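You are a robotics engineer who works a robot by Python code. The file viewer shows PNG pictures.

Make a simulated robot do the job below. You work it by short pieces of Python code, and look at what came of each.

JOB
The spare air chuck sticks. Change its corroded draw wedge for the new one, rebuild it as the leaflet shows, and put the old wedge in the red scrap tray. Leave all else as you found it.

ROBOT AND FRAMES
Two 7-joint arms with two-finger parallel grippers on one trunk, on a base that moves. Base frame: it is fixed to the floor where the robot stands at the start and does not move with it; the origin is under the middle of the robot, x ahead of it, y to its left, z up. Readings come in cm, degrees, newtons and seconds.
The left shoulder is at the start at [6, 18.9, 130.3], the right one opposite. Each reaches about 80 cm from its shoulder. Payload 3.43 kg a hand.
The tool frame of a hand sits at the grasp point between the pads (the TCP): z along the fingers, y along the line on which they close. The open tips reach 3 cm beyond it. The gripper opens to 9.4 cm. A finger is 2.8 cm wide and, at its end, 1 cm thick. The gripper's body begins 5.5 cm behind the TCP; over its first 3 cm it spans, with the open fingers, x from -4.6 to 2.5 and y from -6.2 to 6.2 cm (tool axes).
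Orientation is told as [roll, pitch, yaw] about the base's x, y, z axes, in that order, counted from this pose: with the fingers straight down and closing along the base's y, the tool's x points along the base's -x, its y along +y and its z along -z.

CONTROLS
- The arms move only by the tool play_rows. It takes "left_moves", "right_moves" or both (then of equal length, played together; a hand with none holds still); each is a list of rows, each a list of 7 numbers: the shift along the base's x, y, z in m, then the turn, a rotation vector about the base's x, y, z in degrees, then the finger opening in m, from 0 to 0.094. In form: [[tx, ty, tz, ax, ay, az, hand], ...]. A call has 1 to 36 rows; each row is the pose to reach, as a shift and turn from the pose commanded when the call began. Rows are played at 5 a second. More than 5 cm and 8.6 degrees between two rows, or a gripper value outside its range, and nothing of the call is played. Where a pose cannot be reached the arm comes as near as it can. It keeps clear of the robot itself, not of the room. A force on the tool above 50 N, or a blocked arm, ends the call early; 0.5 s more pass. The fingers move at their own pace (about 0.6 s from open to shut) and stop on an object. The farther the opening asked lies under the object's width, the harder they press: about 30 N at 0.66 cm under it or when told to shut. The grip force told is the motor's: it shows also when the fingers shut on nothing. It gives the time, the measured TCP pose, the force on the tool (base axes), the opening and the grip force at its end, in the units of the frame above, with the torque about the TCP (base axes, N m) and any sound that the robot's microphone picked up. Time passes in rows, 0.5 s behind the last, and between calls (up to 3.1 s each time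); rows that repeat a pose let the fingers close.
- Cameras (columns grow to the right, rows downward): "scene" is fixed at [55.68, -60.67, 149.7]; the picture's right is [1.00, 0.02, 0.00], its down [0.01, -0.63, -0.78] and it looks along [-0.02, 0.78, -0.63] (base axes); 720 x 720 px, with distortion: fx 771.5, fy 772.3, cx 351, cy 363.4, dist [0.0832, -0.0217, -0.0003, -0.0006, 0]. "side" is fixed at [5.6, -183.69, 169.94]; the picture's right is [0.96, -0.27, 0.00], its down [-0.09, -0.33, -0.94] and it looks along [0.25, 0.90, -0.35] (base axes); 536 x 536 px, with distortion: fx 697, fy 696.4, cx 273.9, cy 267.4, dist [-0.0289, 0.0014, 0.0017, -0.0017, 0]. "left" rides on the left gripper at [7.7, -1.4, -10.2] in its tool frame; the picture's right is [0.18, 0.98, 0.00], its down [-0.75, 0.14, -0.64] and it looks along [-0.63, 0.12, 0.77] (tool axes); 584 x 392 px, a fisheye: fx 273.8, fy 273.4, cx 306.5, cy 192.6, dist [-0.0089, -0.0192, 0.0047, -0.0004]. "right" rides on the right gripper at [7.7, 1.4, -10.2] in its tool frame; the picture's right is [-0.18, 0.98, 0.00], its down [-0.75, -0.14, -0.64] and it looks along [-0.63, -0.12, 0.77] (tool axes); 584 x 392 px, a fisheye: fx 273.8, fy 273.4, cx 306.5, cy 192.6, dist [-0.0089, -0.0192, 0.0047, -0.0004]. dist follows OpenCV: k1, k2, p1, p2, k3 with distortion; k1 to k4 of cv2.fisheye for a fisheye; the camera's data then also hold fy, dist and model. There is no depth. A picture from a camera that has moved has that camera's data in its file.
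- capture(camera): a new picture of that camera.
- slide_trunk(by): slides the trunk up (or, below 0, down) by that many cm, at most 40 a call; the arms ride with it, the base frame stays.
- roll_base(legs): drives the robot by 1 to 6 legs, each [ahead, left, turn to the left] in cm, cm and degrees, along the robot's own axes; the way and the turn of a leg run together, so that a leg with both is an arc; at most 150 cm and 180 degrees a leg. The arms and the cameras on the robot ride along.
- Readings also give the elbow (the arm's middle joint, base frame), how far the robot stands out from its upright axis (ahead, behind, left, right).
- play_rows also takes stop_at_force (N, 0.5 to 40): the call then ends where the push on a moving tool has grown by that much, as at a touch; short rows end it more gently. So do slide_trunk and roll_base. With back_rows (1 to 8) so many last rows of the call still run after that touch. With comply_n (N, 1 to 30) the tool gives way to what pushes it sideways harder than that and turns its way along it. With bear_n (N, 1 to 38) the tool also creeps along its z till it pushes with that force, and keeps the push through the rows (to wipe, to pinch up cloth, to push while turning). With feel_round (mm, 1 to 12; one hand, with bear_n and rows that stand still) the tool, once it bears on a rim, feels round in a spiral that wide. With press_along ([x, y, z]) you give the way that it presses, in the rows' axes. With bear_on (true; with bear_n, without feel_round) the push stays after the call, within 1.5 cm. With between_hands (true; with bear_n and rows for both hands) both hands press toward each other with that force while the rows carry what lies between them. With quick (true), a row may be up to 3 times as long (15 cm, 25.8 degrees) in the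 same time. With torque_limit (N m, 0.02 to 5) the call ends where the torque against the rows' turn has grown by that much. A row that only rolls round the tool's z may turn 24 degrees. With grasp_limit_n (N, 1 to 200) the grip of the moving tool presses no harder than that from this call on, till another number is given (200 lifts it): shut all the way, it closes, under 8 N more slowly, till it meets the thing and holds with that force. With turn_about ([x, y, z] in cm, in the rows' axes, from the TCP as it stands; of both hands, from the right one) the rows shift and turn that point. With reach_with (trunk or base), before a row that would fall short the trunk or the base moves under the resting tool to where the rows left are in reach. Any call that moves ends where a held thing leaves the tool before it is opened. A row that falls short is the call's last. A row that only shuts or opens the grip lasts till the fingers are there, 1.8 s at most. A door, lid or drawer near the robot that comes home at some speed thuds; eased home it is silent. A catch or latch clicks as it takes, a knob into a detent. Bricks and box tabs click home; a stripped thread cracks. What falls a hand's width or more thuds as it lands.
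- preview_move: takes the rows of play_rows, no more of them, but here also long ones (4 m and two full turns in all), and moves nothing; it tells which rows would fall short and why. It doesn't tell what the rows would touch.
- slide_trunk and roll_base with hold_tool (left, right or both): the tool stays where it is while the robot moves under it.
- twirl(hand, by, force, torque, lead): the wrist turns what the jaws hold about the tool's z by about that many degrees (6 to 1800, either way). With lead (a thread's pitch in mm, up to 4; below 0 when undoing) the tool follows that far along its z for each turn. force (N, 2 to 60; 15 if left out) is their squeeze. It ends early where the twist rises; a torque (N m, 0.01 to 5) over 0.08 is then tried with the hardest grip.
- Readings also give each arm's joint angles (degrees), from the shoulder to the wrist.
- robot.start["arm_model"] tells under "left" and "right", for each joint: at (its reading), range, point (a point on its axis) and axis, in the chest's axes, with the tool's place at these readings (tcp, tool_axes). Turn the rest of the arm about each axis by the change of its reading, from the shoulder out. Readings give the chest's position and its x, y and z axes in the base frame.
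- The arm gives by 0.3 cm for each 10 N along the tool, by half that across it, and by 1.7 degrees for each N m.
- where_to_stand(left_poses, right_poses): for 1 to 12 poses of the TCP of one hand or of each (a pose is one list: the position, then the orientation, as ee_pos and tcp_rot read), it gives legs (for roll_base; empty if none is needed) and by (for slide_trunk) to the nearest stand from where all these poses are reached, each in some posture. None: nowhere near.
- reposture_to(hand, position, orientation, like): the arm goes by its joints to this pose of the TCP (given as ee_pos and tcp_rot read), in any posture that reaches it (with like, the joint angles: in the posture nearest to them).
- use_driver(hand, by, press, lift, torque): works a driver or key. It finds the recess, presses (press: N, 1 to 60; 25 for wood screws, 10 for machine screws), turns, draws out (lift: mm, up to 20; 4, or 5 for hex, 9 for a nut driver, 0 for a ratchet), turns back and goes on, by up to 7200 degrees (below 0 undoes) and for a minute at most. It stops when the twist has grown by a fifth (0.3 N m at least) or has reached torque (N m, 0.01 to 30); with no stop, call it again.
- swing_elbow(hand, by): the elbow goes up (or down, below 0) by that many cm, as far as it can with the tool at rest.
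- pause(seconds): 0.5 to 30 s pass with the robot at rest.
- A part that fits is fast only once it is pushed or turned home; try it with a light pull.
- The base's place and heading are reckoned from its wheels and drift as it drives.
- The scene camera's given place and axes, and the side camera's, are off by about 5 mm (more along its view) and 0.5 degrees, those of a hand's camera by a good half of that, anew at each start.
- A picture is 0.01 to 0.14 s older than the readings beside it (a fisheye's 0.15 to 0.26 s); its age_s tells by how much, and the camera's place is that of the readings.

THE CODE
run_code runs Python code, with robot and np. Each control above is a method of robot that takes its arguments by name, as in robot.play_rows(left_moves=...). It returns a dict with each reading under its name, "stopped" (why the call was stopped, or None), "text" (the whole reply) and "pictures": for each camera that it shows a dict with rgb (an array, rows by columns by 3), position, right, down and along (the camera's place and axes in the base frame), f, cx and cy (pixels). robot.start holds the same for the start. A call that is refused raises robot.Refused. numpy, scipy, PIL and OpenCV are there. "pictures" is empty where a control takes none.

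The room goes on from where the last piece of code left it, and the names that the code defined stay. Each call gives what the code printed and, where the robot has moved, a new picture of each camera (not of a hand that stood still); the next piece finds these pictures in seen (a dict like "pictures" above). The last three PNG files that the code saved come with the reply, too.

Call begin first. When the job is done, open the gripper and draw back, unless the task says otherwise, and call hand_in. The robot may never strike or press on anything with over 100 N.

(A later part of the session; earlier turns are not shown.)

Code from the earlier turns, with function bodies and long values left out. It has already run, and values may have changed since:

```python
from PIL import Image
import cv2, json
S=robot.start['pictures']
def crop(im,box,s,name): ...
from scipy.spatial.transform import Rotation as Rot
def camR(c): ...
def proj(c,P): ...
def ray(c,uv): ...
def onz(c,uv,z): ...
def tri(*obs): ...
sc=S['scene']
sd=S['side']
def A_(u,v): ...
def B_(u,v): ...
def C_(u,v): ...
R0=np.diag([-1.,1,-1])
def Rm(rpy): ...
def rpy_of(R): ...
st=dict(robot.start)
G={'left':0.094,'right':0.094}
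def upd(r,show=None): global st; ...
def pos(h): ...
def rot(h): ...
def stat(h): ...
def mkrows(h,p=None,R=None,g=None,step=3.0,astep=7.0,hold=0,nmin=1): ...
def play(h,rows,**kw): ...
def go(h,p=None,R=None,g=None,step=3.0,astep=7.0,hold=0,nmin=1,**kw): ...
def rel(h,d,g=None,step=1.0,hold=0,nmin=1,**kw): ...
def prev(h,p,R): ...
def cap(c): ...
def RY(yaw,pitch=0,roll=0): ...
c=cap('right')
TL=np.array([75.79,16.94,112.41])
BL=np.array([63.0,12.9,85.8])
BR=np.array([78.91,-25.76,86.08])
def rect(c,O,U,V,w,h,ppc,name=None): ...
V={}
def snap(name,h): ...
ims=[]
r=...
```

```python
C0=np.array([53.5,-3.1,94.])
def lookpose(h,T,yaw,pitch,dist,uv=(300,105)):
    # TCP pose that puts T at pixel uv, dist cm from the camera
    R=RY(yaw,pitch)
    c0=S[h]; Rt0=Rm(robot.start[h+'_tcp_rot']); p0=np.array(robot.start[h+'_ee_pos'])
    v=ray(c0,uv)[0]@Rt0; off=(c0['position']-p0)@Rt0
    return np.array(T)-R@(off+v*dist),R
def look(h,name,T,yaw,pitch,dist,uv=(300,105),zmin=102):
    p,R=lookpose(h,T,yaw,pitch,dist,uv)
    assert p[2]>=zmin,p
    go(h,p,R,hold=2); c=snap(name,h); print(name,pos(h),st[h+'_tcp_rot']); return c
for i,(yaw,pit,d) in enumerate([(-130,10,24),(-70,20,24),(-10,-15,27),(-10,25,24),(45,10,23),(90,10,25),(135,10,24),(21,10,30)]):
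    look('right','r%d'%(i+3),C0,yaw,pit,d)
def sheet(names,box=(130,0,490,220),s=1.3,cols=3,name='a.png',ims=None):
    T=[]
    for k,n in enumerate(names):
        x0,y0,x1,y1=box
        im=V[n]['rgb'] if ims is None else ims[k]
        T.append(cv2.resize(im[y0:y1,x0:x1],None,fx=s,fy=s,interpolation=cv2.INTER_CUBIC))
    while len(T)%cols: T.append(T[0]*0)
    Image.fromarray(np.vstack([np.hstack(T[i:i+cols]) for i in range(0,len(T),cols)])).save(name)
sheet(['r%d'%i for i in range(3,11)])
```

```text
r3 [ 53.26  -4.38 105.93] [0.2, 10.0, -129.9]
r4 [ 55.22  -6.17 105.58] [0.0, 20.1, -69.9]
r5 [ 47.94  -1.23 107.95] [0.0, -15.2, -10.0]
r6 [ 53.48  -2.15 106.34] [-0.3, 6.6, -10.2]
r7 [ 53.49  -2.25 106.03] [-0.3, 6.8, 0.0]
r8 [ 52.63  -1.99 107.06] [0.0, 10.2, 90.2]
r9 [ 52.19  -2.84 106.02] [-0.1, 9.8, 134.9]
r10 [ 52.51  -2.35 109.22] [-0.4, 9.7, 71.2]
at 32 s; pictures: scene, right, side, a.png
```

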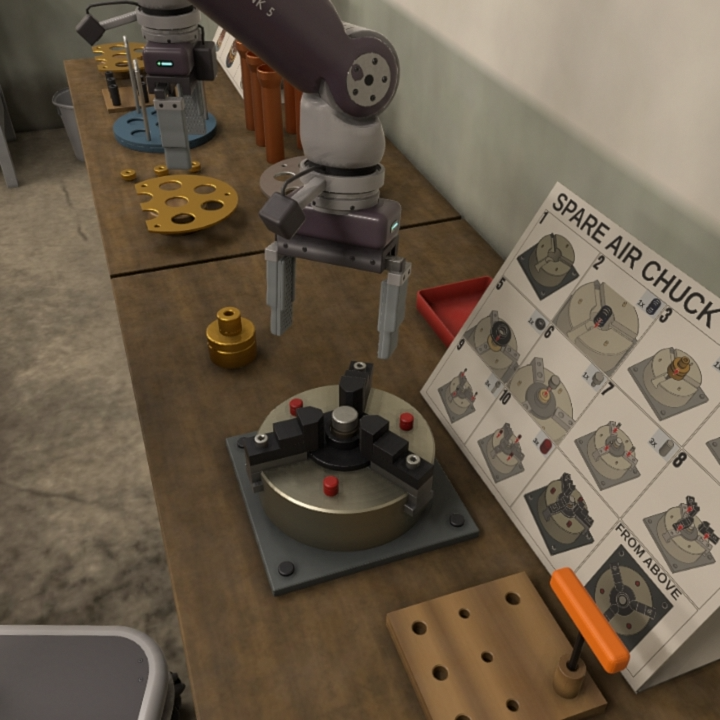

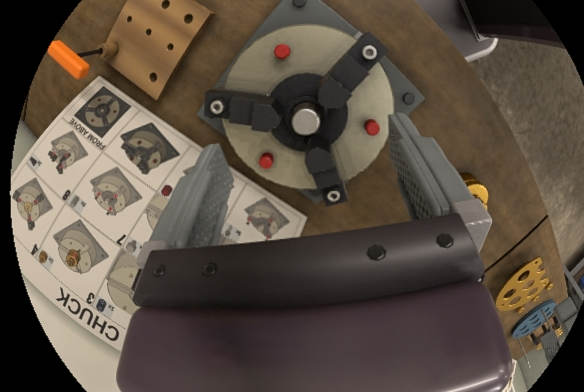

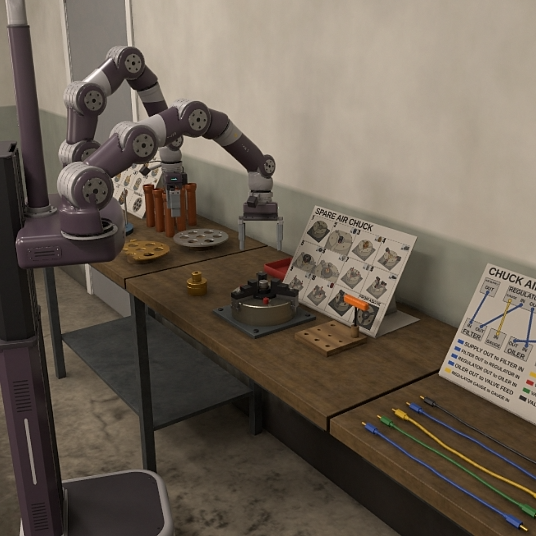

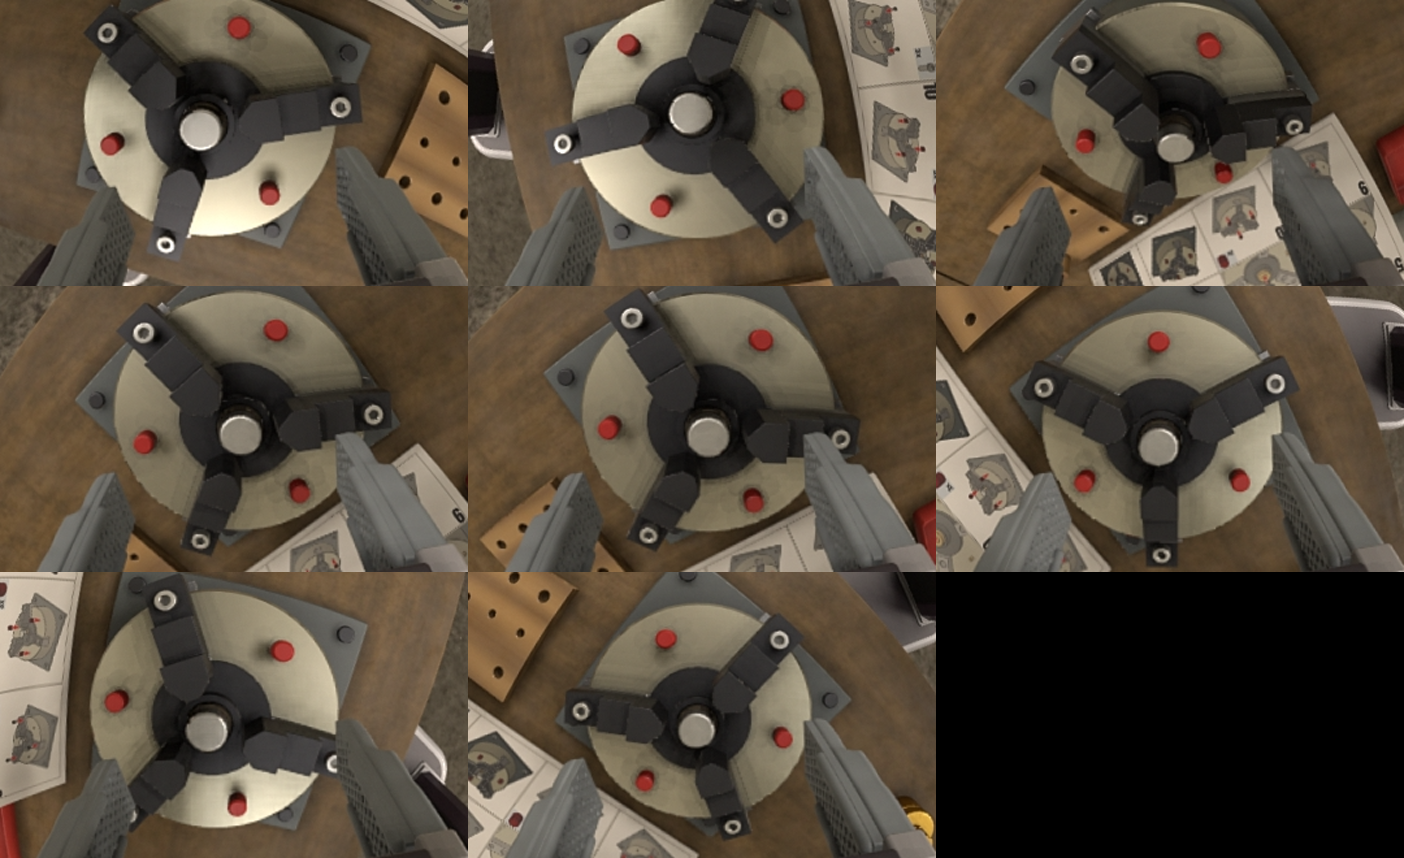

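```python
STD=('clock','left_','right_','trunk travel','robot x','stands out','chest','left joints allow','right joints allow')
def extra(r):
    for l in r.get('text','').split('\n'):
        if not l.startswith(STD) and l.strip(): print('  >',l)
def upd(r,show=None):
    for k,v in r.items():
        if k not in('pictures',): st[k]=v
    if r.get('stopped'): print('STOPPED:',r['stopped'])
    extra(r)
    return r
print(st['text'])
go('right',[45,-12,114],[0,0,60])
go('right',[35,-19,114],[0,0,0]); stat('right'); print(st['right_joint angles'])
go('left',[35,19,114],[0,0,0]); stat('left')
a=np.radians(21)
def uvf(P): P=np.array(P); return np.array([P[0]*np.cos(a)+P[1]*np.sin(a),-P[0]*np.sin(a)+P[1]*np.cos(a),P[2]])
for px in [(111,275),(198,718),(460,217)]: print(px,onz(sc,px,85.3),uvf(onz(sc,px,85.3)))
for px in [(126,281),(330,418)]: print(px,onz(sd,px,85.3),uvf(onz(sd,px,85.3)))
print('leg',uvf(onz(sd,(150,469),20)))
print('base',tri((sc,(160,650)),(sd,(155,474))))
print(st['stands out'])
```

```text
clock: 32.4
left_ee_pos: [32.81, 32.24, 112.12]
left_tcp_rot: [0.0, 0.1, 0.1]
left_force: [1.2, -0.3, 0.0]
left_moment: [0.03, 0.0, 0.0]
left_grip_width: 9.39
left_grip_force: 0.0
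left_joint angles: [26.5, 8.9, 34.6, 113.2, 0.0, 23.4, -26.5]
left_elbow: [19.96, 26.33, 156.26]
right_ee_pos: [52.51, -2.35, 109.22]
right_tcp_rot: [-0.4, 9.7, 71.2]
right_force: [0.1, 0.6, 0.5]
right_moment: [0.02, 0.0, 0.0]
right_grip_width: 9.4
right_grip_force: 0.1
right_joint angles: [-22.7, 56.1, 5.6, 69.6, -9.2, 55.3, -42.9]
right_elbow: [32.69, -7.68, 144.61]
right hand out of reach, approached as far as the arm can: row 10 (row 10: joint 3, 6 at its end (1 is at the shoulder); short by 0.4 cm and 3.0 degrees)
right joints allow a turn about the tool's z of: [210.0, -130.0]
trunk travel left (down, up): [-88.6, 10.4]
robot x, y, heading: [-0.54, 0.1, -0.2]
stands out: [59.3, 23.0, 38.5, 27.4]
chest position: [0.23, 0.19, 131.23]
chest axes: [[1.0, 0.0, -0.0014], [0.0, 1.0, -0.0009], [0.0014, 0.0009, 1.0]]
right p [ 34.73 -19.15 114.02] r [0.0, -0.1, 0.1] F [-0.1, 0.4, -0.1] M [0.03, -0.03, -0.04] w 9.4 gf 0.1 t 36.4
[0.8, 12.1, 22.7, 123.2, 0.0, 21.8, -1.0]
left p [ 34.82  18.99 113.73] r [0.1, 0.1, 0.1] F [0.3, -0.3, -0.6] M [0.03, -0.01, 0.0] w 9.39 gf 0.0 t 37.9
(111, 275) [16.8  39.29 85.3 ] [29.76 30.66 85.3 ]
(198, 718) [ 42.17 -28.58  85.3 ] [ 29.13 -41.8   85.3 ]
(460, 217) [71.75 59.04 85.3 ] [88.14 29.41 85.3 ]
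(126, 281) [16.63 37.54 85.3 ] [28.98 29.09 85.3 ]
(330, 418) [ 53.5  -59.13  85.3 ] [ 28.75 -74.37  85.3 ]
leg [26.13 15.06 20.  ]
base (array([20.22, 13.77, 24.38]), [2.3, 1.2])
[39.5, 23.0, 25.4, 25.5]
at 38 s; pictures: scene, right, left, side
```

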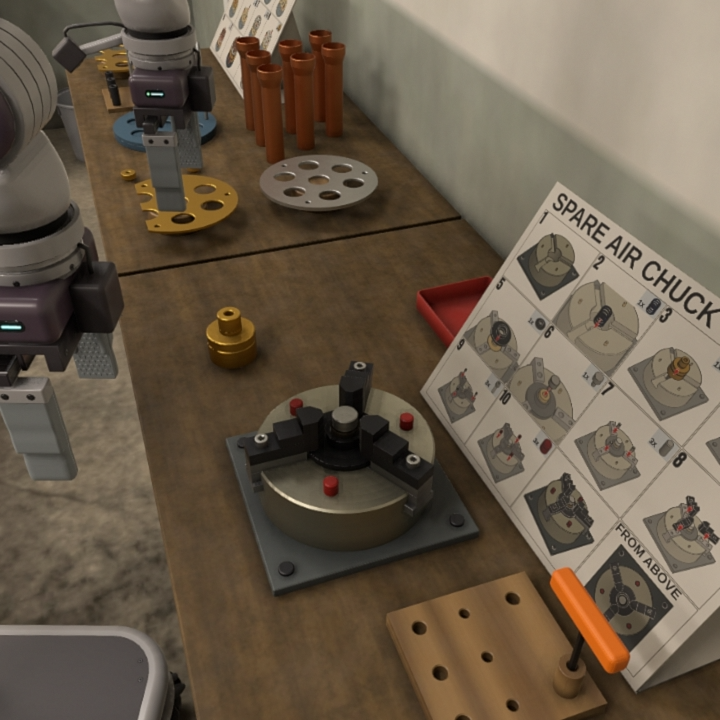

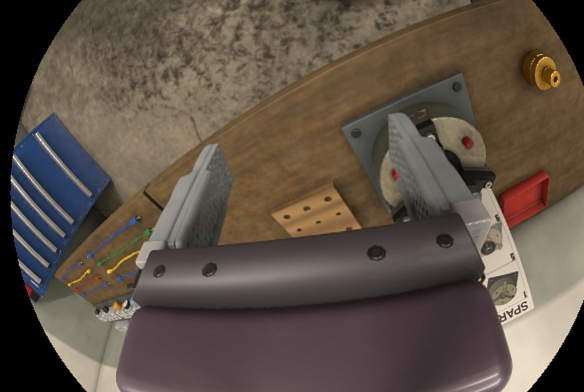

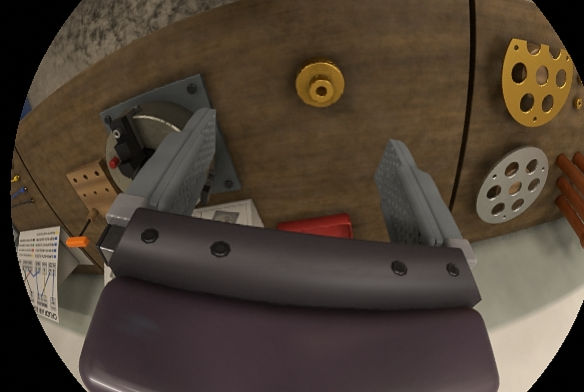

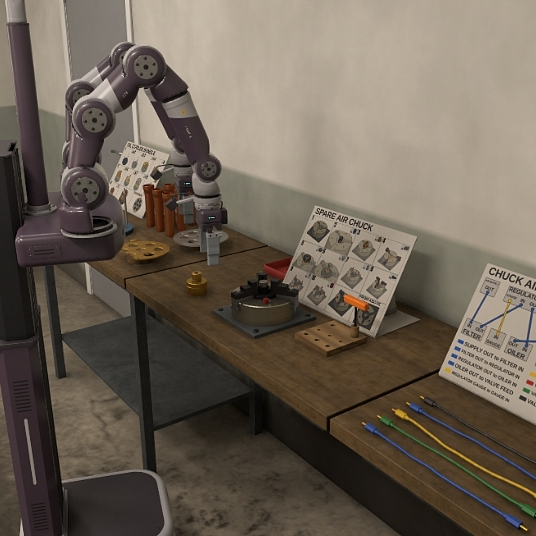

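```python
r=upd(robot.roll_base(legs=[[0,0,20.7],[0,-24.3,0],[8.4,0,0]])); print(r['text'])
```

```text
clock: 41.9
left_ee_pos: [42.27, 11.08, 113.63]
left_tcp_rot: [0.0, 0.4, 21.0]
left_force: [-0.2, 1.2, -0.3]
left_moment: [-0.03, 0.03, 0.0]
left_grip_width: 9.39
left_grip_force: 0.1
left_joint angles: [0.0, 6.1, 34.2, 115.6, 0.0, 24.2, 0.0]
left_elbow: [29.0, 5.69, 157.61]
right_ee_pos: [56.03, -24.68, 113.95]
right_tcp_rot: [0.0, 0.0, 21.1]
right_force: [0.2, -0.1, 0.3]
right_moment: [-0.01, 0.05, 0.0]
right_grip_width: 9.4
right_grip_force: 0.1
right_joint angles: [0.8, 12.2, 22.7, 123.1, 0.0, 21.9, -1.0]
right_elbow: [43.03, -29.64, 158.46]
trunk travel left (down, up): [-89.1, 9.9]
robot x, y, heading: [16.09, -19.45, 21.1]
stands out: [39.9, 26.3, 26.4, 25.6]
chest position: [16.7, -19.24, 131.82]
chest axes: [[0.9333, 0.3591, -0.004], [-0.3591, 0.9333, 0.0003], [0.0039, 0.0012, 1.0]]
at 42 s; pictures: scene, right, left, side
```

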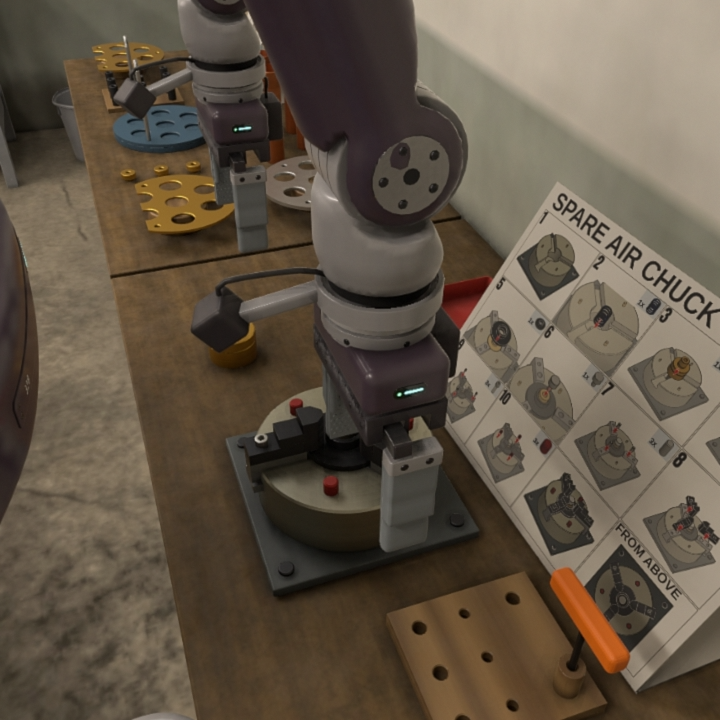

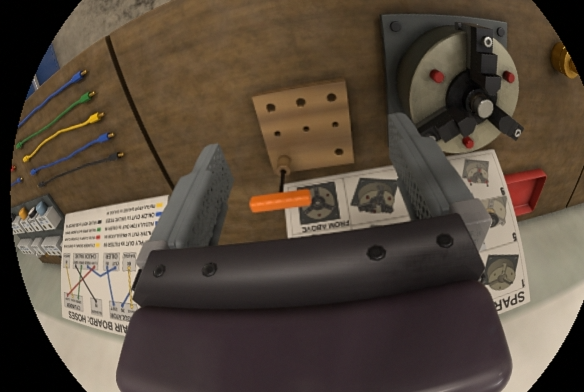

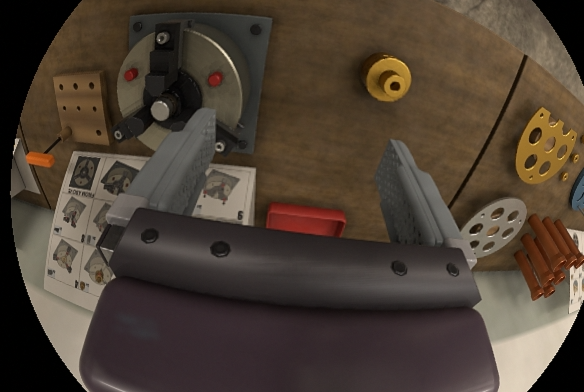

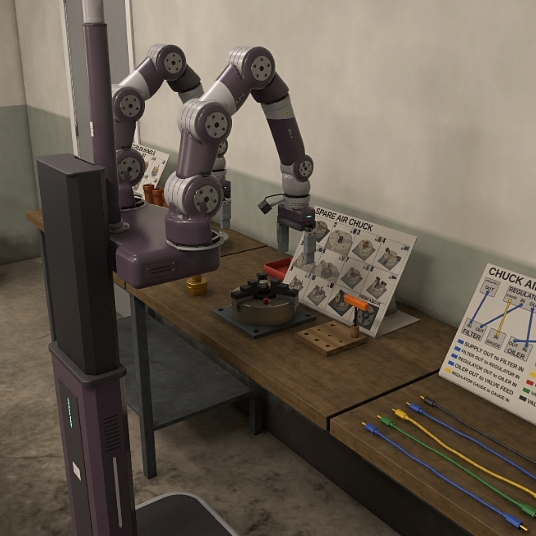

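```python
V.clear()
go('left',[36,24,114],[0,0,21])
for i,(yaw,pit,d) in enumerate([(21,10,25),(-20,-12,25),(-60,10,23),(-100,0,24),(-60,15,30),(-10,20,22),(50,-10,26),(90,10,23),(135,10,24),(165,0,25),(80,15,30)]):
    look('right','r%d'%(i),C0,yaw,pit,d)
sheet(['r%d'%i for i in range(0,11)],s=1.25)
```

```text
r0 [ 54.35  -1.9  106.94] [0.1, 10.0, 21.0]
r1 [ 50.    -1.15 106.58] [-0.2, -11.9, -20.0]
r2 [ 54.78  -4.18 104.92] [0.0, 9.9, -60.1]
r3 [ 54.2   -2.27 106.08] [0.1, 0.0, -100.1]
r4 [ 55.39  -4.01 111.88] [0.1, 15.1, -59.7]
r5 [ 56.95  -3.4  103.44] [-0.2, 19.8, -10.0]
r6 [ 50.23  -5.52 107.24] [0.2, -9.6, 49.9]
r7 [ 52.95  -1.52 105.16] [0.2, 9.9, 89.8]
r8 [ 52.37  -2.65 106.15] [0.1, 9.8, 135.3]
r9 [ 54.31  -4.08 107.08] [-0.2, -0.1, 165.2]
r10 [ 52.65  -1.38 111.69] [-0.1, 15.0, 79.6]
at 68 s; pictures: scene, right, left, side, a.png
```

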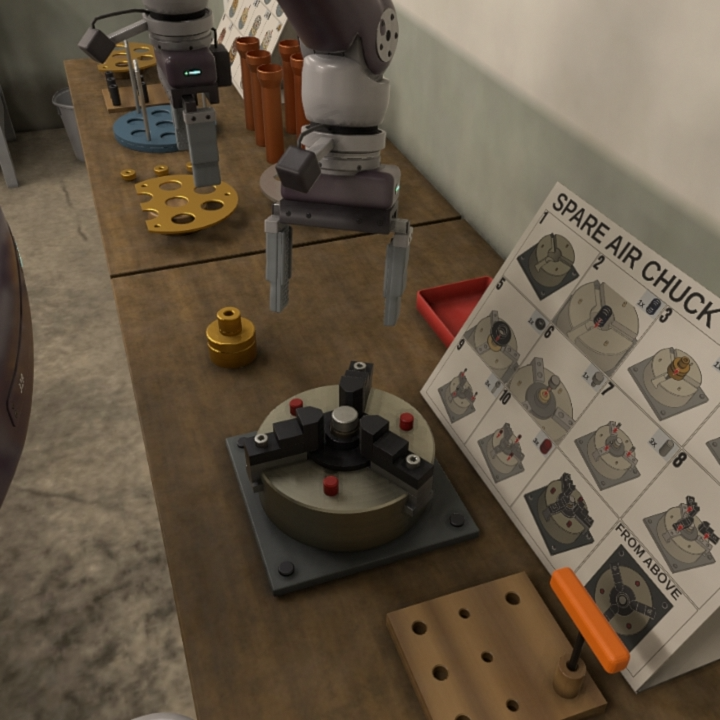

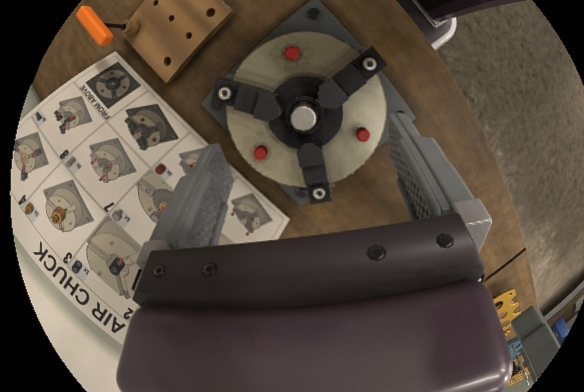

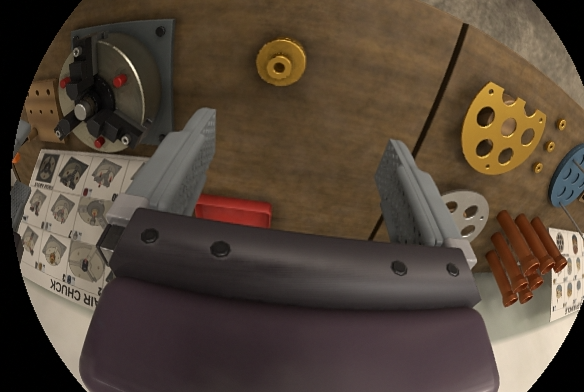

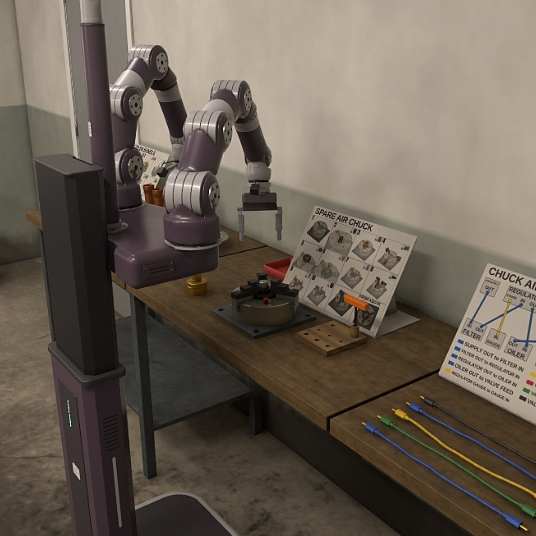

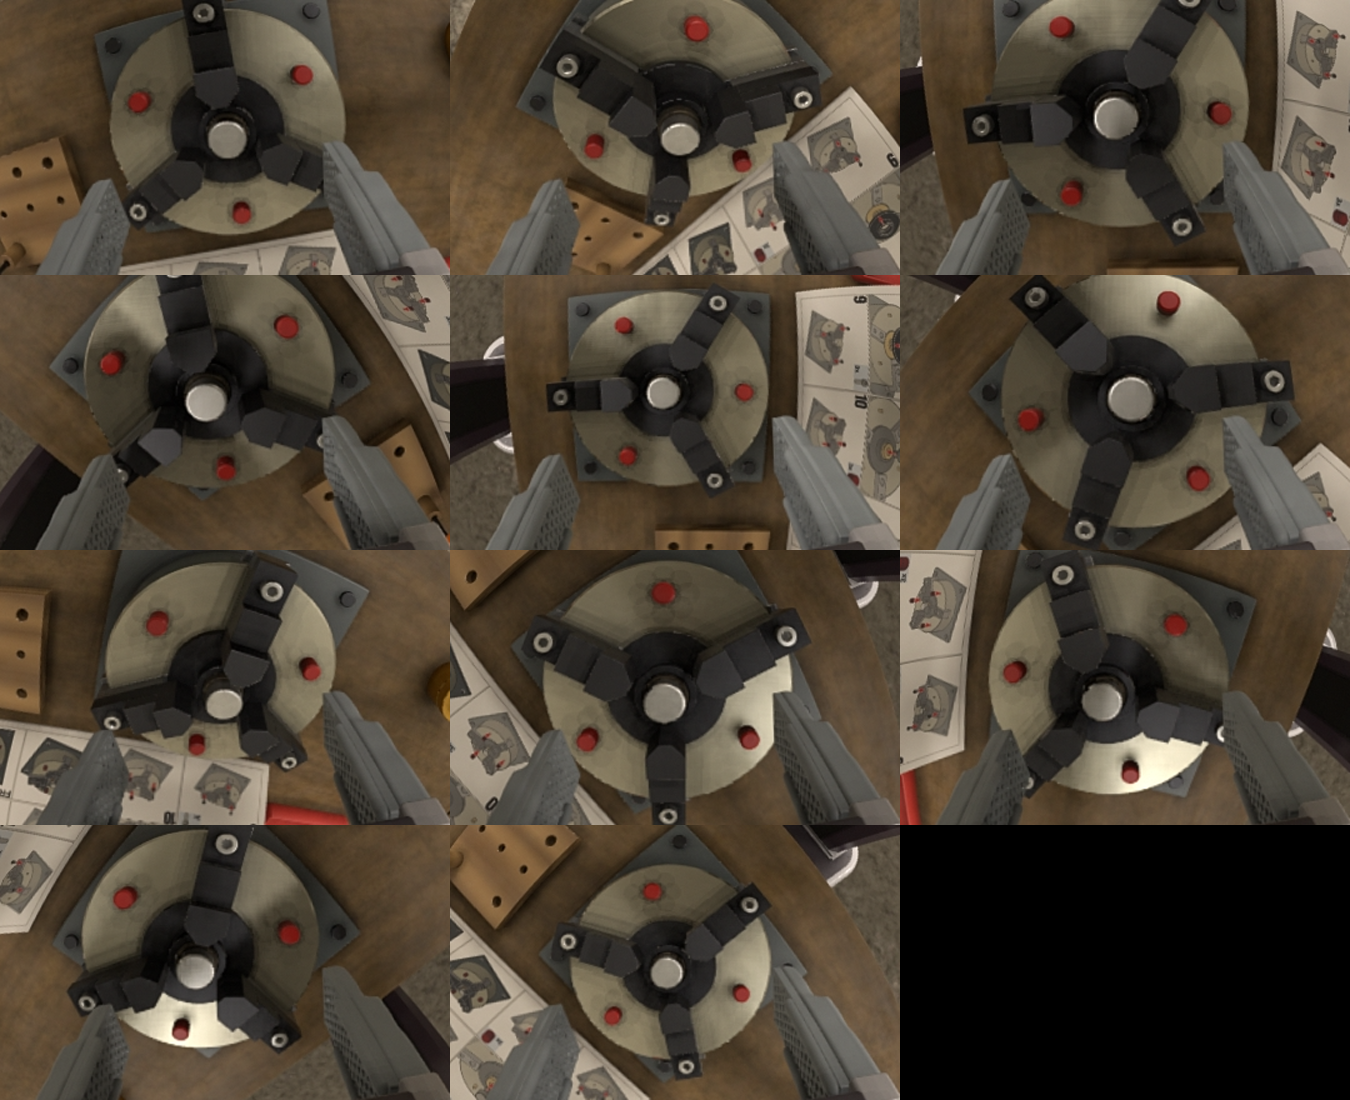

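```python
B0=np.array([66,-23,89.])
go('right',[60,-18,112],[0,0,50])
for i,(yaw,pit,d) in enumerate([(50,5,27),(21,-10,28),(-30,5,27),(-70,-5,27)]):
    look('right','b%d'%(i),B0,yaw,pit,d,zmin=105)
go('right',[54,-34,114],[0,0,0])
for i,(yaw,pit,d) in enumerate([(21,10,25),(-20,-10,25),(-60,10,23),(-110,0,24),(-60,15,30),(-10,15,22),(50,-10,26),(90,10,23),(135,10,24),(80,15,30)]):
    look('left','l%d'%(i),C0,yaw,pit,d)
W0=np.array([37.7,21.5,89.])
go('left',[44,12,110],[0,0,70])
for i,(yaw,pit,d) in enumerate([(80,10,18),(20,-25,19),(-50,5,18)]):
    look('left','w%d'%(i),W0,yaw,pit,d,zmin=95)
sheet(['l%d'%i for i in range(0,10)],s=1.25)
sheet(['b%d'%i for i in range(0,4)],s=2,cols=2,name='b.png')
sheet(['w%d'%i for i in range(0,3)],box=(230,40,370,170),s=3.5,cols=3,name='c.png')
```

```text
Traceback (most recent call last):
  File "code10", line 5, in <module>
    look('right','b%d'%(i),B0,yaw,pit,d,zmin=105)
    ~~~~^^^^^^^^^^^^^^^^^^^^^^^^^^^^^^^^^^^^^^^^^
  File "code6", line 11, in look
    assert p[2]>=zmin,p
           ^^^^^^^^^^
AssertionError: [ 64.93 -22.86 103.94]
at 70 s; pictures: scene, right, side
```

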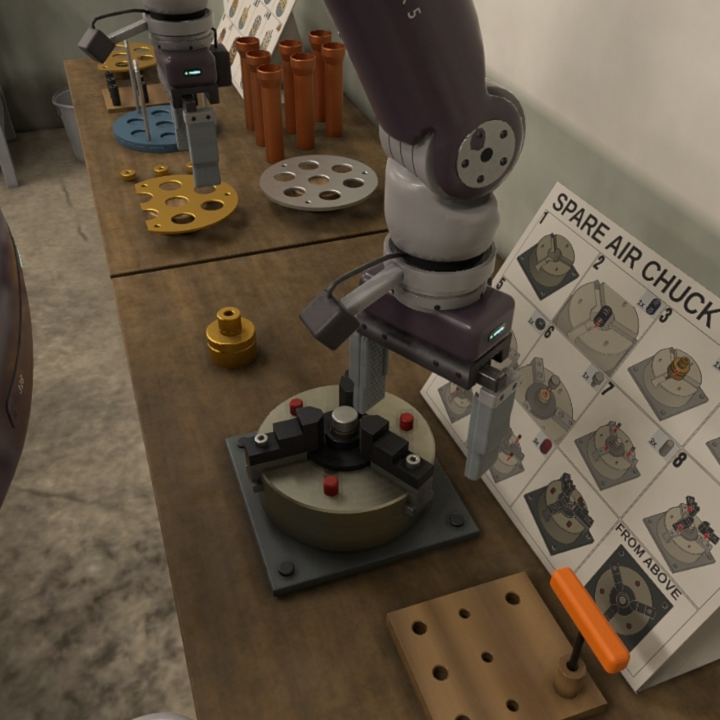

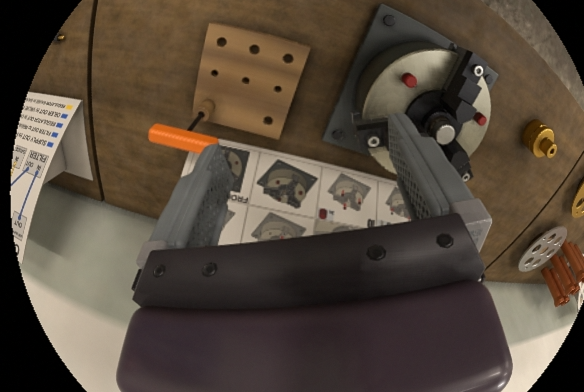

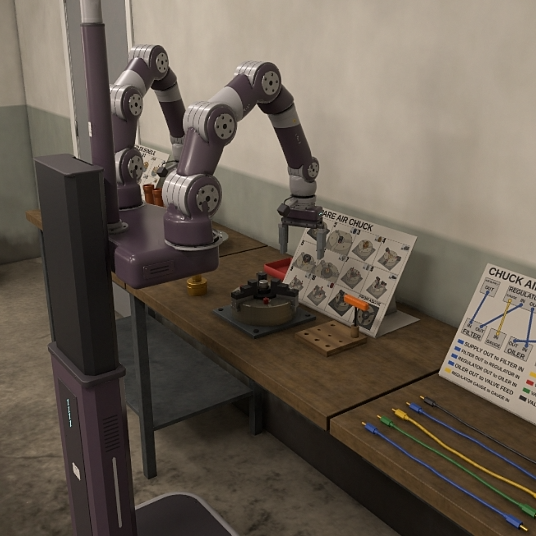

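```python
for i,(yaw,pit,d) in enumerate([(50,5,28),(21,-12,30),(-30,5,28),(-70,-5,28.5)]):
    look('right','b%d'%(i),B0,yaw,pit,d,zmin=104)
go('right',[54,-34,114],[0,0,0])
for i,(yaw,pit,d) in enumerate([(21,10,25),(-20,-10,25),(-60,10,23),(-110,0,24),(-60,15,30),(-10,15,22),(50,-10,26),(90,10,23),(135,10,24),(80,15,30)]):
    look('left','l%d'%(i),C0,yaw,pit,d)
W0=np.array([37.7,21.5,89.])
go('left',[44,12,110],[0,0,70])
for i,(yaw,pit,d) in enumerate([(80,10,20),(20,-20,23),(-50,5,20)]):
    look('left','w%d'%(i),W0,yaw,pit,d,zmin=95.5)
sheet(['l%d'%i for i in range(0,10)],s=1.25)
sheet(['b%d'%i for i in range(0,4)],s=2,cols=2,name='b.png')
sheet(['w%d'%i for i in range(0,3)],box=(230,40,370,170),s=3.5,cols=3,name='c.png')
```

```text
b0 [ 64.69 -23.18 105.03] [0.2, 4.6, 50.0]
b1 [ 59.51 -24.44 105.51] [-0.3, -12.2, 21.1]
b2 [ 65.8  -21.47 104.81] [-0.3, 5.2, -29.8]
b3 [ 65.76 -19.21 105.21] [0.4, -4.8, -70.1]
l0 [ 54.3   -2.88 107.16] [0.1, 10.0, 21.2]
l1 [ 49.99  -1.61 106.37] [0.3, -10.0, -20.1]
l2 [ 54.3   -4.   105.46] [-0.5, 10.0, -59.9]
l3 [ 54.12  -2.18 105.97] [-0.1, -0.2, -110.1]
l4 [ 54.03  -4.51 112.02] [0.3, 14.9, -60.0]
l5 [ 55.79  -3.13 104.04] [0.2, 15.3, -10.1]
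l6 [ 50.89  -6.23 107.41] [-0.3, -10.0, 50.0]
l7 [ 53.19  -1.8  105.3 ] [0.3, 10.0, 90.3]
l8 [ 52.59  -2.61 106.05] [0.0, 9.9, 135.0]
l9 [ 53.92  -1.83 111.96] [0.1, 14.8, 79.6]
w0 [37.6  23.4  97.14] [0.1, 9.8, 80.2]
w1 [33.31 20.05 99.14] [-0.1, -19.9, 19.7]
w2 [38.69 20.92 97.53] [-0.2, 4.9, -49.9]
at 112 s; pictures: scene, right, left, side, a.png, b.png, c.png
```

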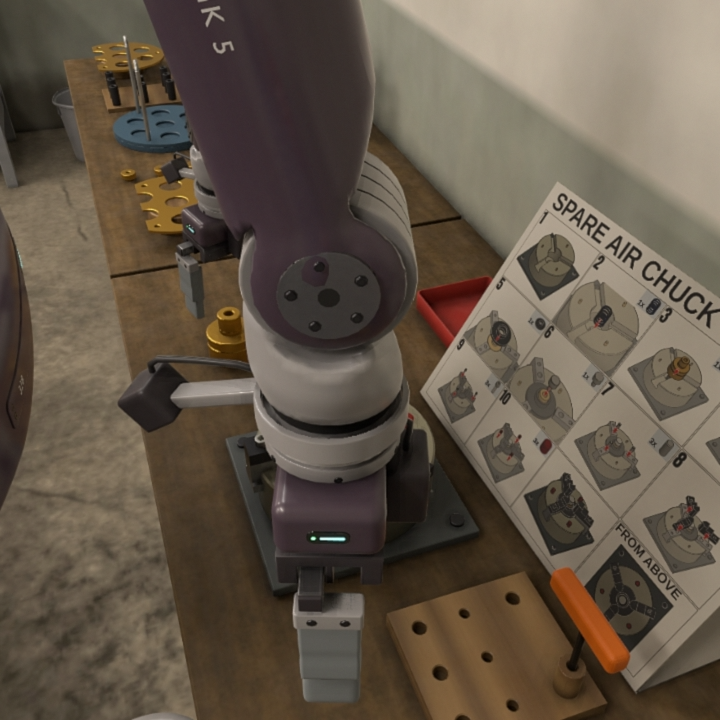

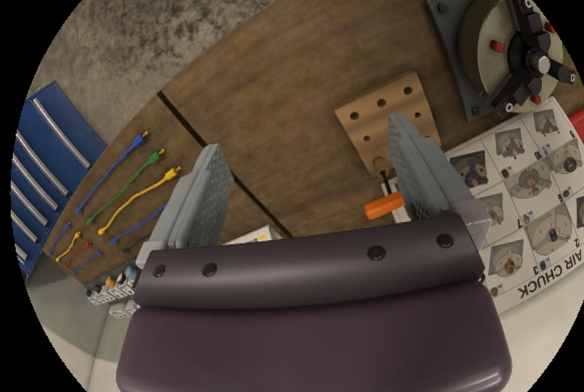

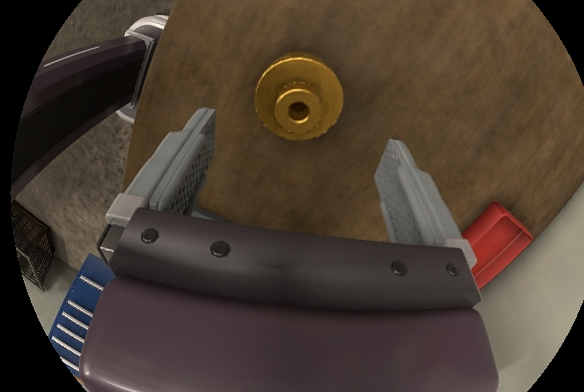

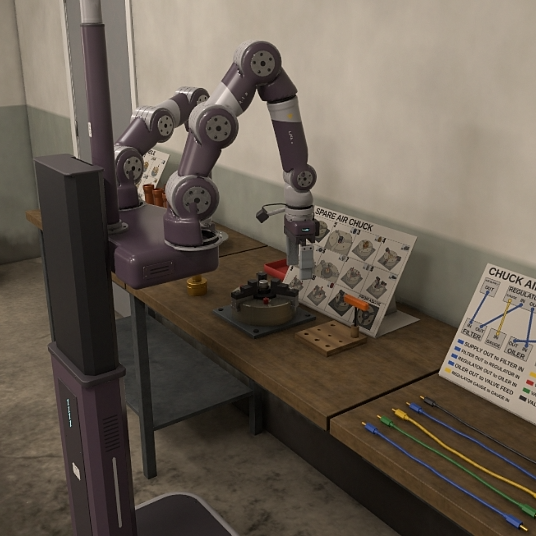

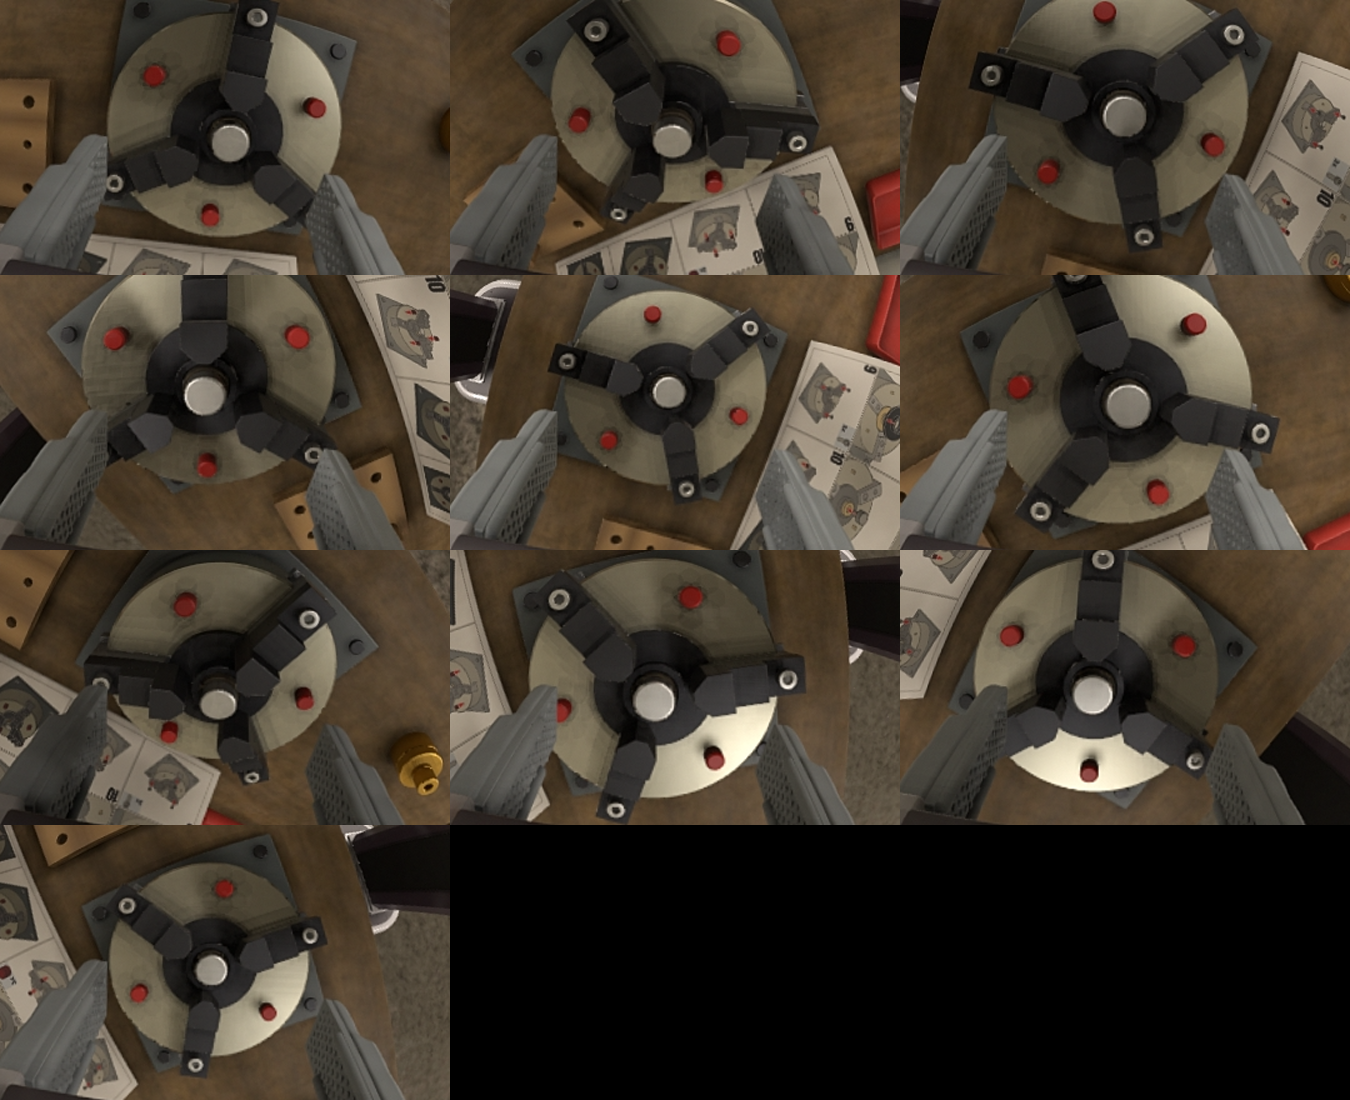

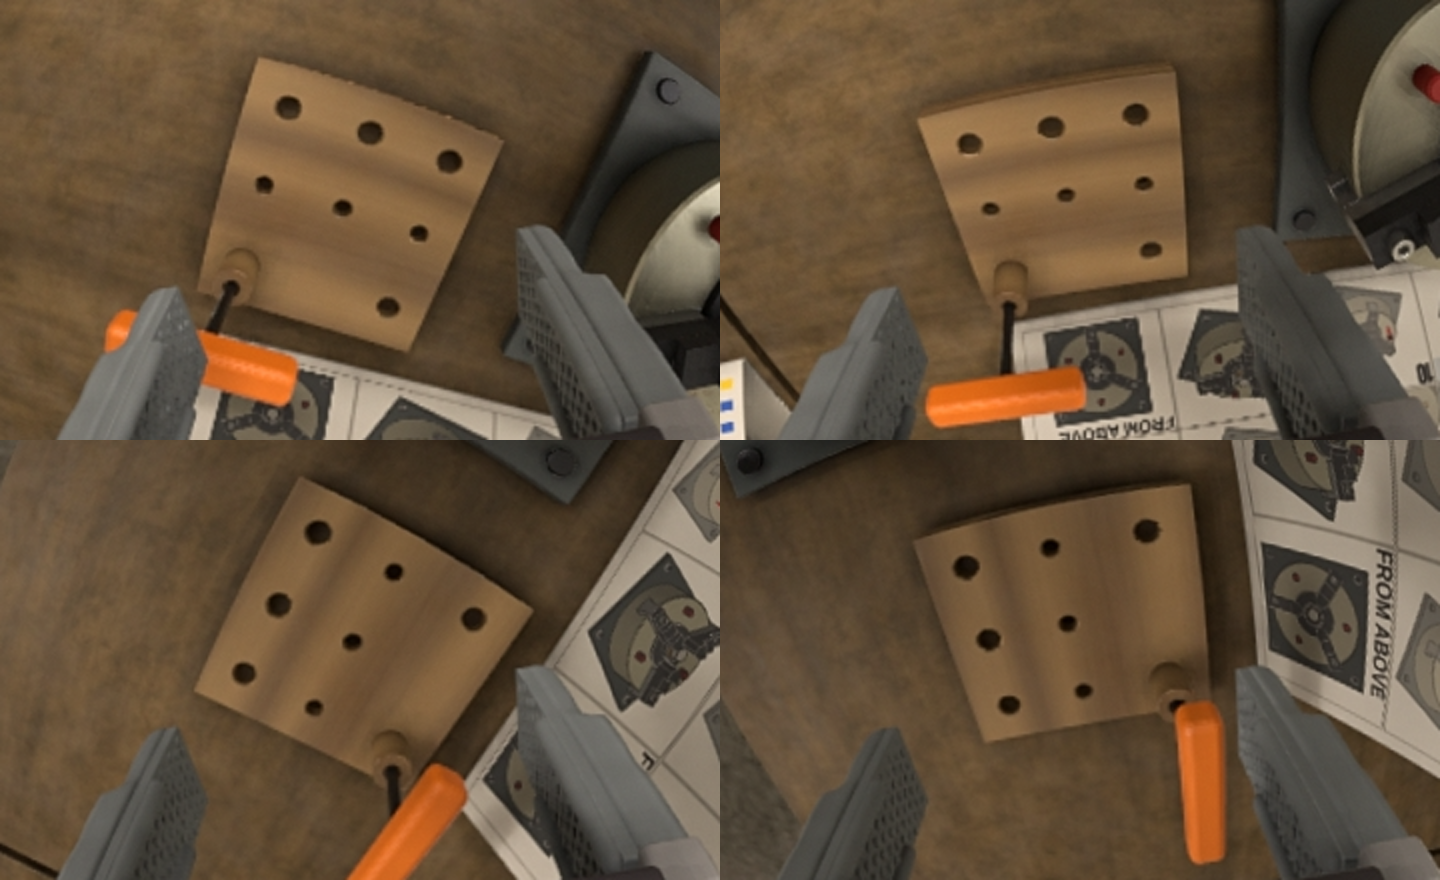

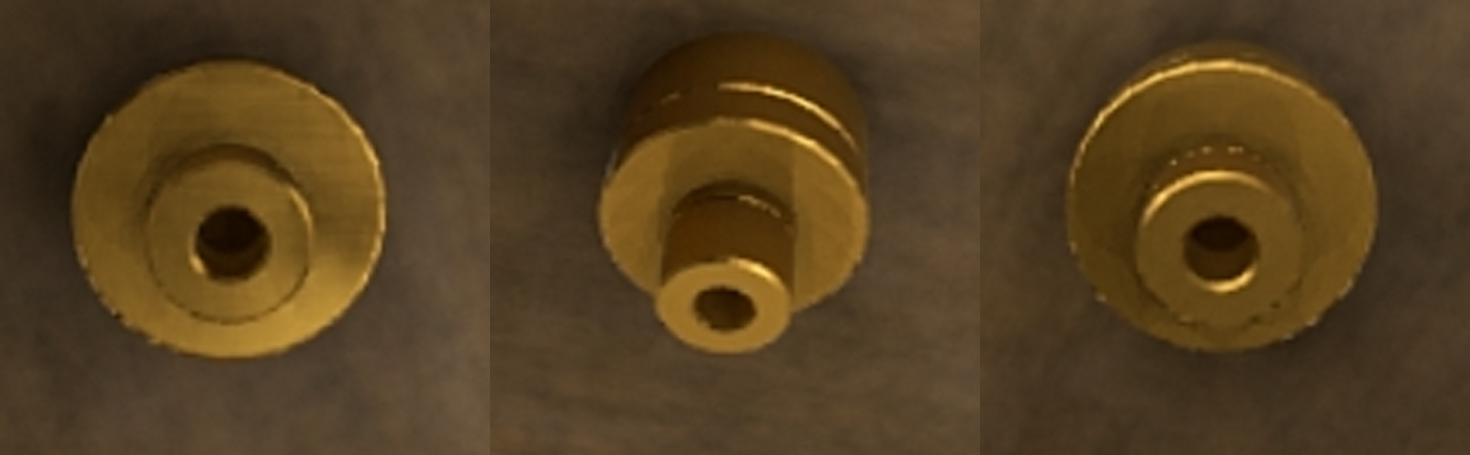

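```python
def sh(u,v,i,s=1.25,cols=3,box=(130,0,490,220)):
    w=(box[2]-box[0])*s;h=(box[3]-box[1])*s
    return (box[0]+(u-(i%cols)*w+.5)/s-.5, box[1]+(v-(i//cols)*h+.5)/s-.5)
F={}
for n,o in {'sA':[(786,635),(567,66),(1036,296)],'sB':[(668,816),(803,99),(1274,380)],'sC':[(542,642),(661,219),(1084,529)],'knob':[(666,703),(680,139),(1129,399)],
  'pAC':[(664,592),(594,147),(1029,420)],'pBC':[(586,741),(742,161),(1199,478)],'pAB':[(748,738),(696,28),(1168,301)]}.items():
    P,e=tri((V['r7'],sh(*o[0],7)),(V['r1'],sh(*o[1],1)),(V['r5'],sh(*o[2],5))); F[n]=P; print(n,P,e)
def top(c,P,half=1.2,ppc=50,z=None):
    P=np.array(P,float)
    return rect(c,P+np.array([-half,half,0]),[1,0,0],[0,-1,0],2*half,2*half,ppc)
rows=[]
for n in ['sA','sB','sC','knob','pAC']:
    rows.append(np.hstack([top(V['r%d'%i],F[n],1.5,40) for i in range(11)]))
for n in ['sA','knob']:
    rows.append(np.hstack([top(V['l%d'%(i%10)],F[n],1.5,40) for i in range(11)]))
Image.fromarray(np.vstack(rows)).save('a.png')
# nominal mount from each picture
for n in ['r0','r4','r8','l0','l4','l8']:
    c=V[n]; print(n,(c['position']-c['tcp'])@c['R'],(camR(c)@c['R']).round(4).tolist())
```

```text
sA [45.08 -5.17 95.  ] [1.5, 1.1, 0.5]
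sB [54.83  6.68 95.13] [1.7, 1.3, 0.8]
sC [60.27 -7.72 95.06] [3.1, 1.6, 1.1]
knob [53.35 -2.07 95.77] [1.8, 1.1, 1.8]
pAC [52.24 -9.09 92.65] [1.7, 1.0, 1.6]
pBC [60.08  0.48 92.58] [2.8, 2.0, 0.7]
pAB [47.94  2.42 92.73] [2.1, 1.4, 1.1]
r0 [  7.97   1.32 -10.12] [[-0.1843, 0.9829, -0.0012], [-0.7541, -0.1422, -0.6411], [-0.6304, -0.1174, 0.7673]]
r4 [ 7.72  1.36 -9.98] [[-0.1855, 0.9827, -0.0019], [-0.7541, -0.1436, -0.6409], [-0.63, -0.1175, 0.7676]]
r8 [  7.65   1.65 -10.05] [[-0.1844, 0.9829, 0.0029], [-0.7542, -0.1396, -0.6417], [-0.6302, -0.1204, 0.767]]
l0 [  7.76  -1.5  -10.2 ] [[0.1833, 0.983, -0.001], [-0.7531, 0.1397, -0.6428], [-0.6318, 0.1186, 0.766]]
l4 [  7.87  -1.49 -10.17] [[0.1835, 0.983, -0.0019], [-0.754, 0.1394, -0.6419], [-0.6308, 0.1193, 0.7668]]
l8 [  7.73  -1.48 -10.14] [[0.1847, 0.9828, 0.0002], [-0.7544, 0.1418, -0.6408], [-0.6298, 0.1182, 0.7676]]
at 112 s; pictures: a.png
```

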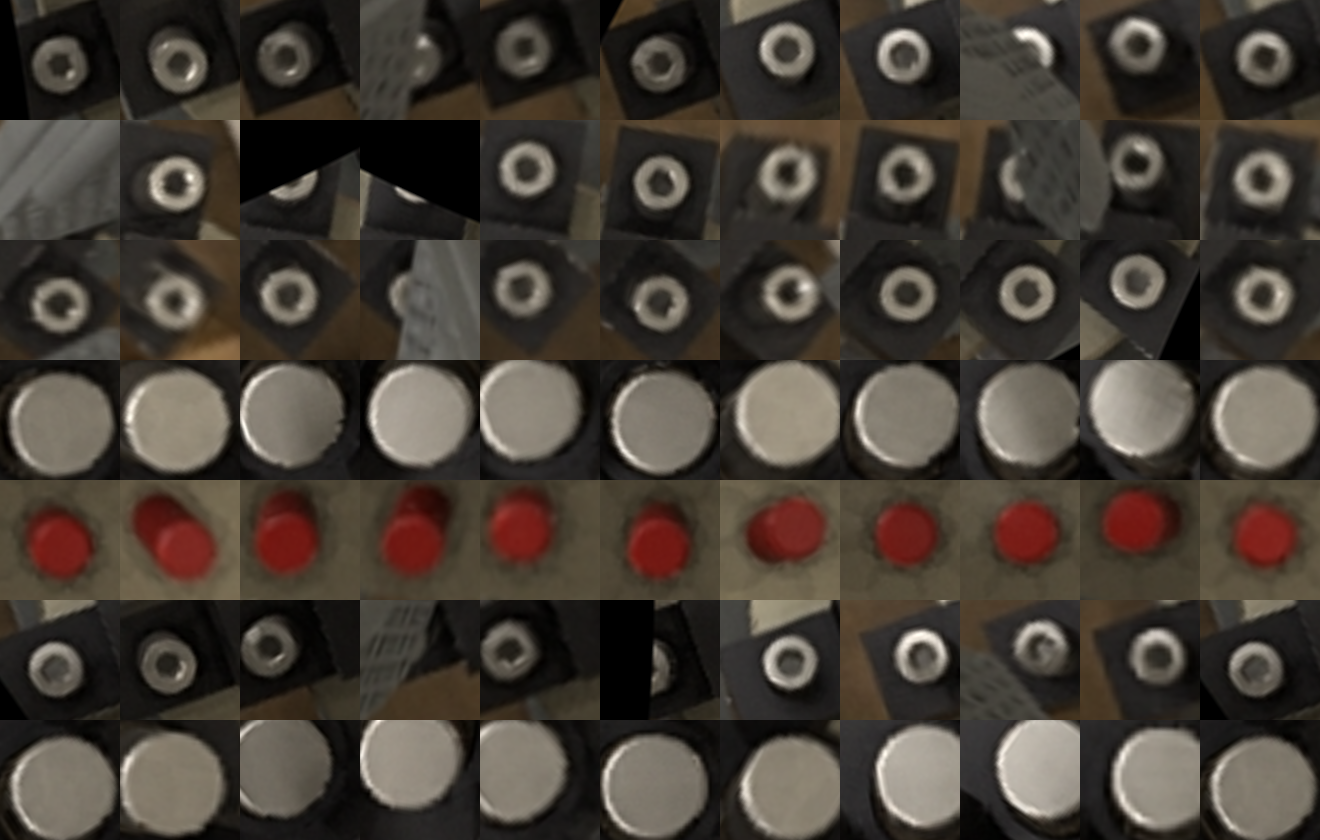

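```python
r=robot.capture(camera='left'); print(r.keys()); print(r['text'])
for k in range(3):
    r=rel('left',[0,0,3],step=3); print('move',pos('left'),st['left_tcp_rot'],st['chest position'],list(r['pictures'].keys()))
    for j in range(2):
        r=robot.capture(camera='left'); c=r['pictures']['left']; print('  cap',r.get('left_ee_pos'),r.get('left_tcp_rot'),c['position'],r.get('clock'))
    r=upd(robot.pause(seconds=1)); print('  pause',pos('left'),st['left_tcp_rot'],st['chest position'],st['clock'])
    r=robot.capture(camera='left'); c=r['pictures']['left']; print('  cap',r.get('left_ee_pos'),r.get('left_tcp_rot'),c['position'],(c['position']-pos('left'))@rot('left'))
```

```text
dict_keys(['stopped', 'text', 'taken', 'pictures'])
taken
move [ 38.51  20.9  100.32] [0.2, 4.9, -49.8] [16.42, -19.25, 131.88] []
  cap None None [ 32.99  25.31 110.92] None
  cap None None [ 32.99  25.31 110.92] None
  pause [ 38.49  20.9  100.33] [0.2, 4.9, -49.8] [16.43, -19.25, 131.88] 113.8
  cap None None [ 32.98  25.3  110.93] [ 7.8  -1.33 -9.98]
  > left hand out of reach, approached as far as the arm can: row 1 (row 1: joint 7 at its end (1 is at the shoulder); short by 3.1 cm and 0.0 degrees)
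move [ 38.5   20.9  100.33] [0.2, 4.9, -49.8] [16.43, -19.25, 131.88] []
  cap None None [ 32.98  25.3  110.93] None
  cap None None [ 32.98  25.3  110.93] None
  pause [ 38.5   20.9  100.33] [0.2, 4.9, -49.8] [16.43, -19.25, 131.88] 115.1
  cap None None [ 32.98  25.3  110.93] [ 7.8  -1.34 -9.97]
  > left hand out of reach, approached as far as the arm can: row 1 (row 1: joint 7 at its end (1 is at the shoulder); short by 2.5 cm and 0.0 degrees)
move [ 38.44  20.89 100.85] [0.2, 4.9, -49.8] [16.42, -19.26, 131.88] []
  cap None None [ 32.88  25.24 111.51] None
  cap None None [ 32.88  25.24 111.51] None
  pause [ 38.45  20.89 100.82] [0.2, 4.9, -49.8] [16.43, -19.25, 131.88] 116.7
  cap None None [ 32.89  25.25 111.48] [  7.8   -1.4  -10.03]
at 117 s; pictures: scene, left, side
```

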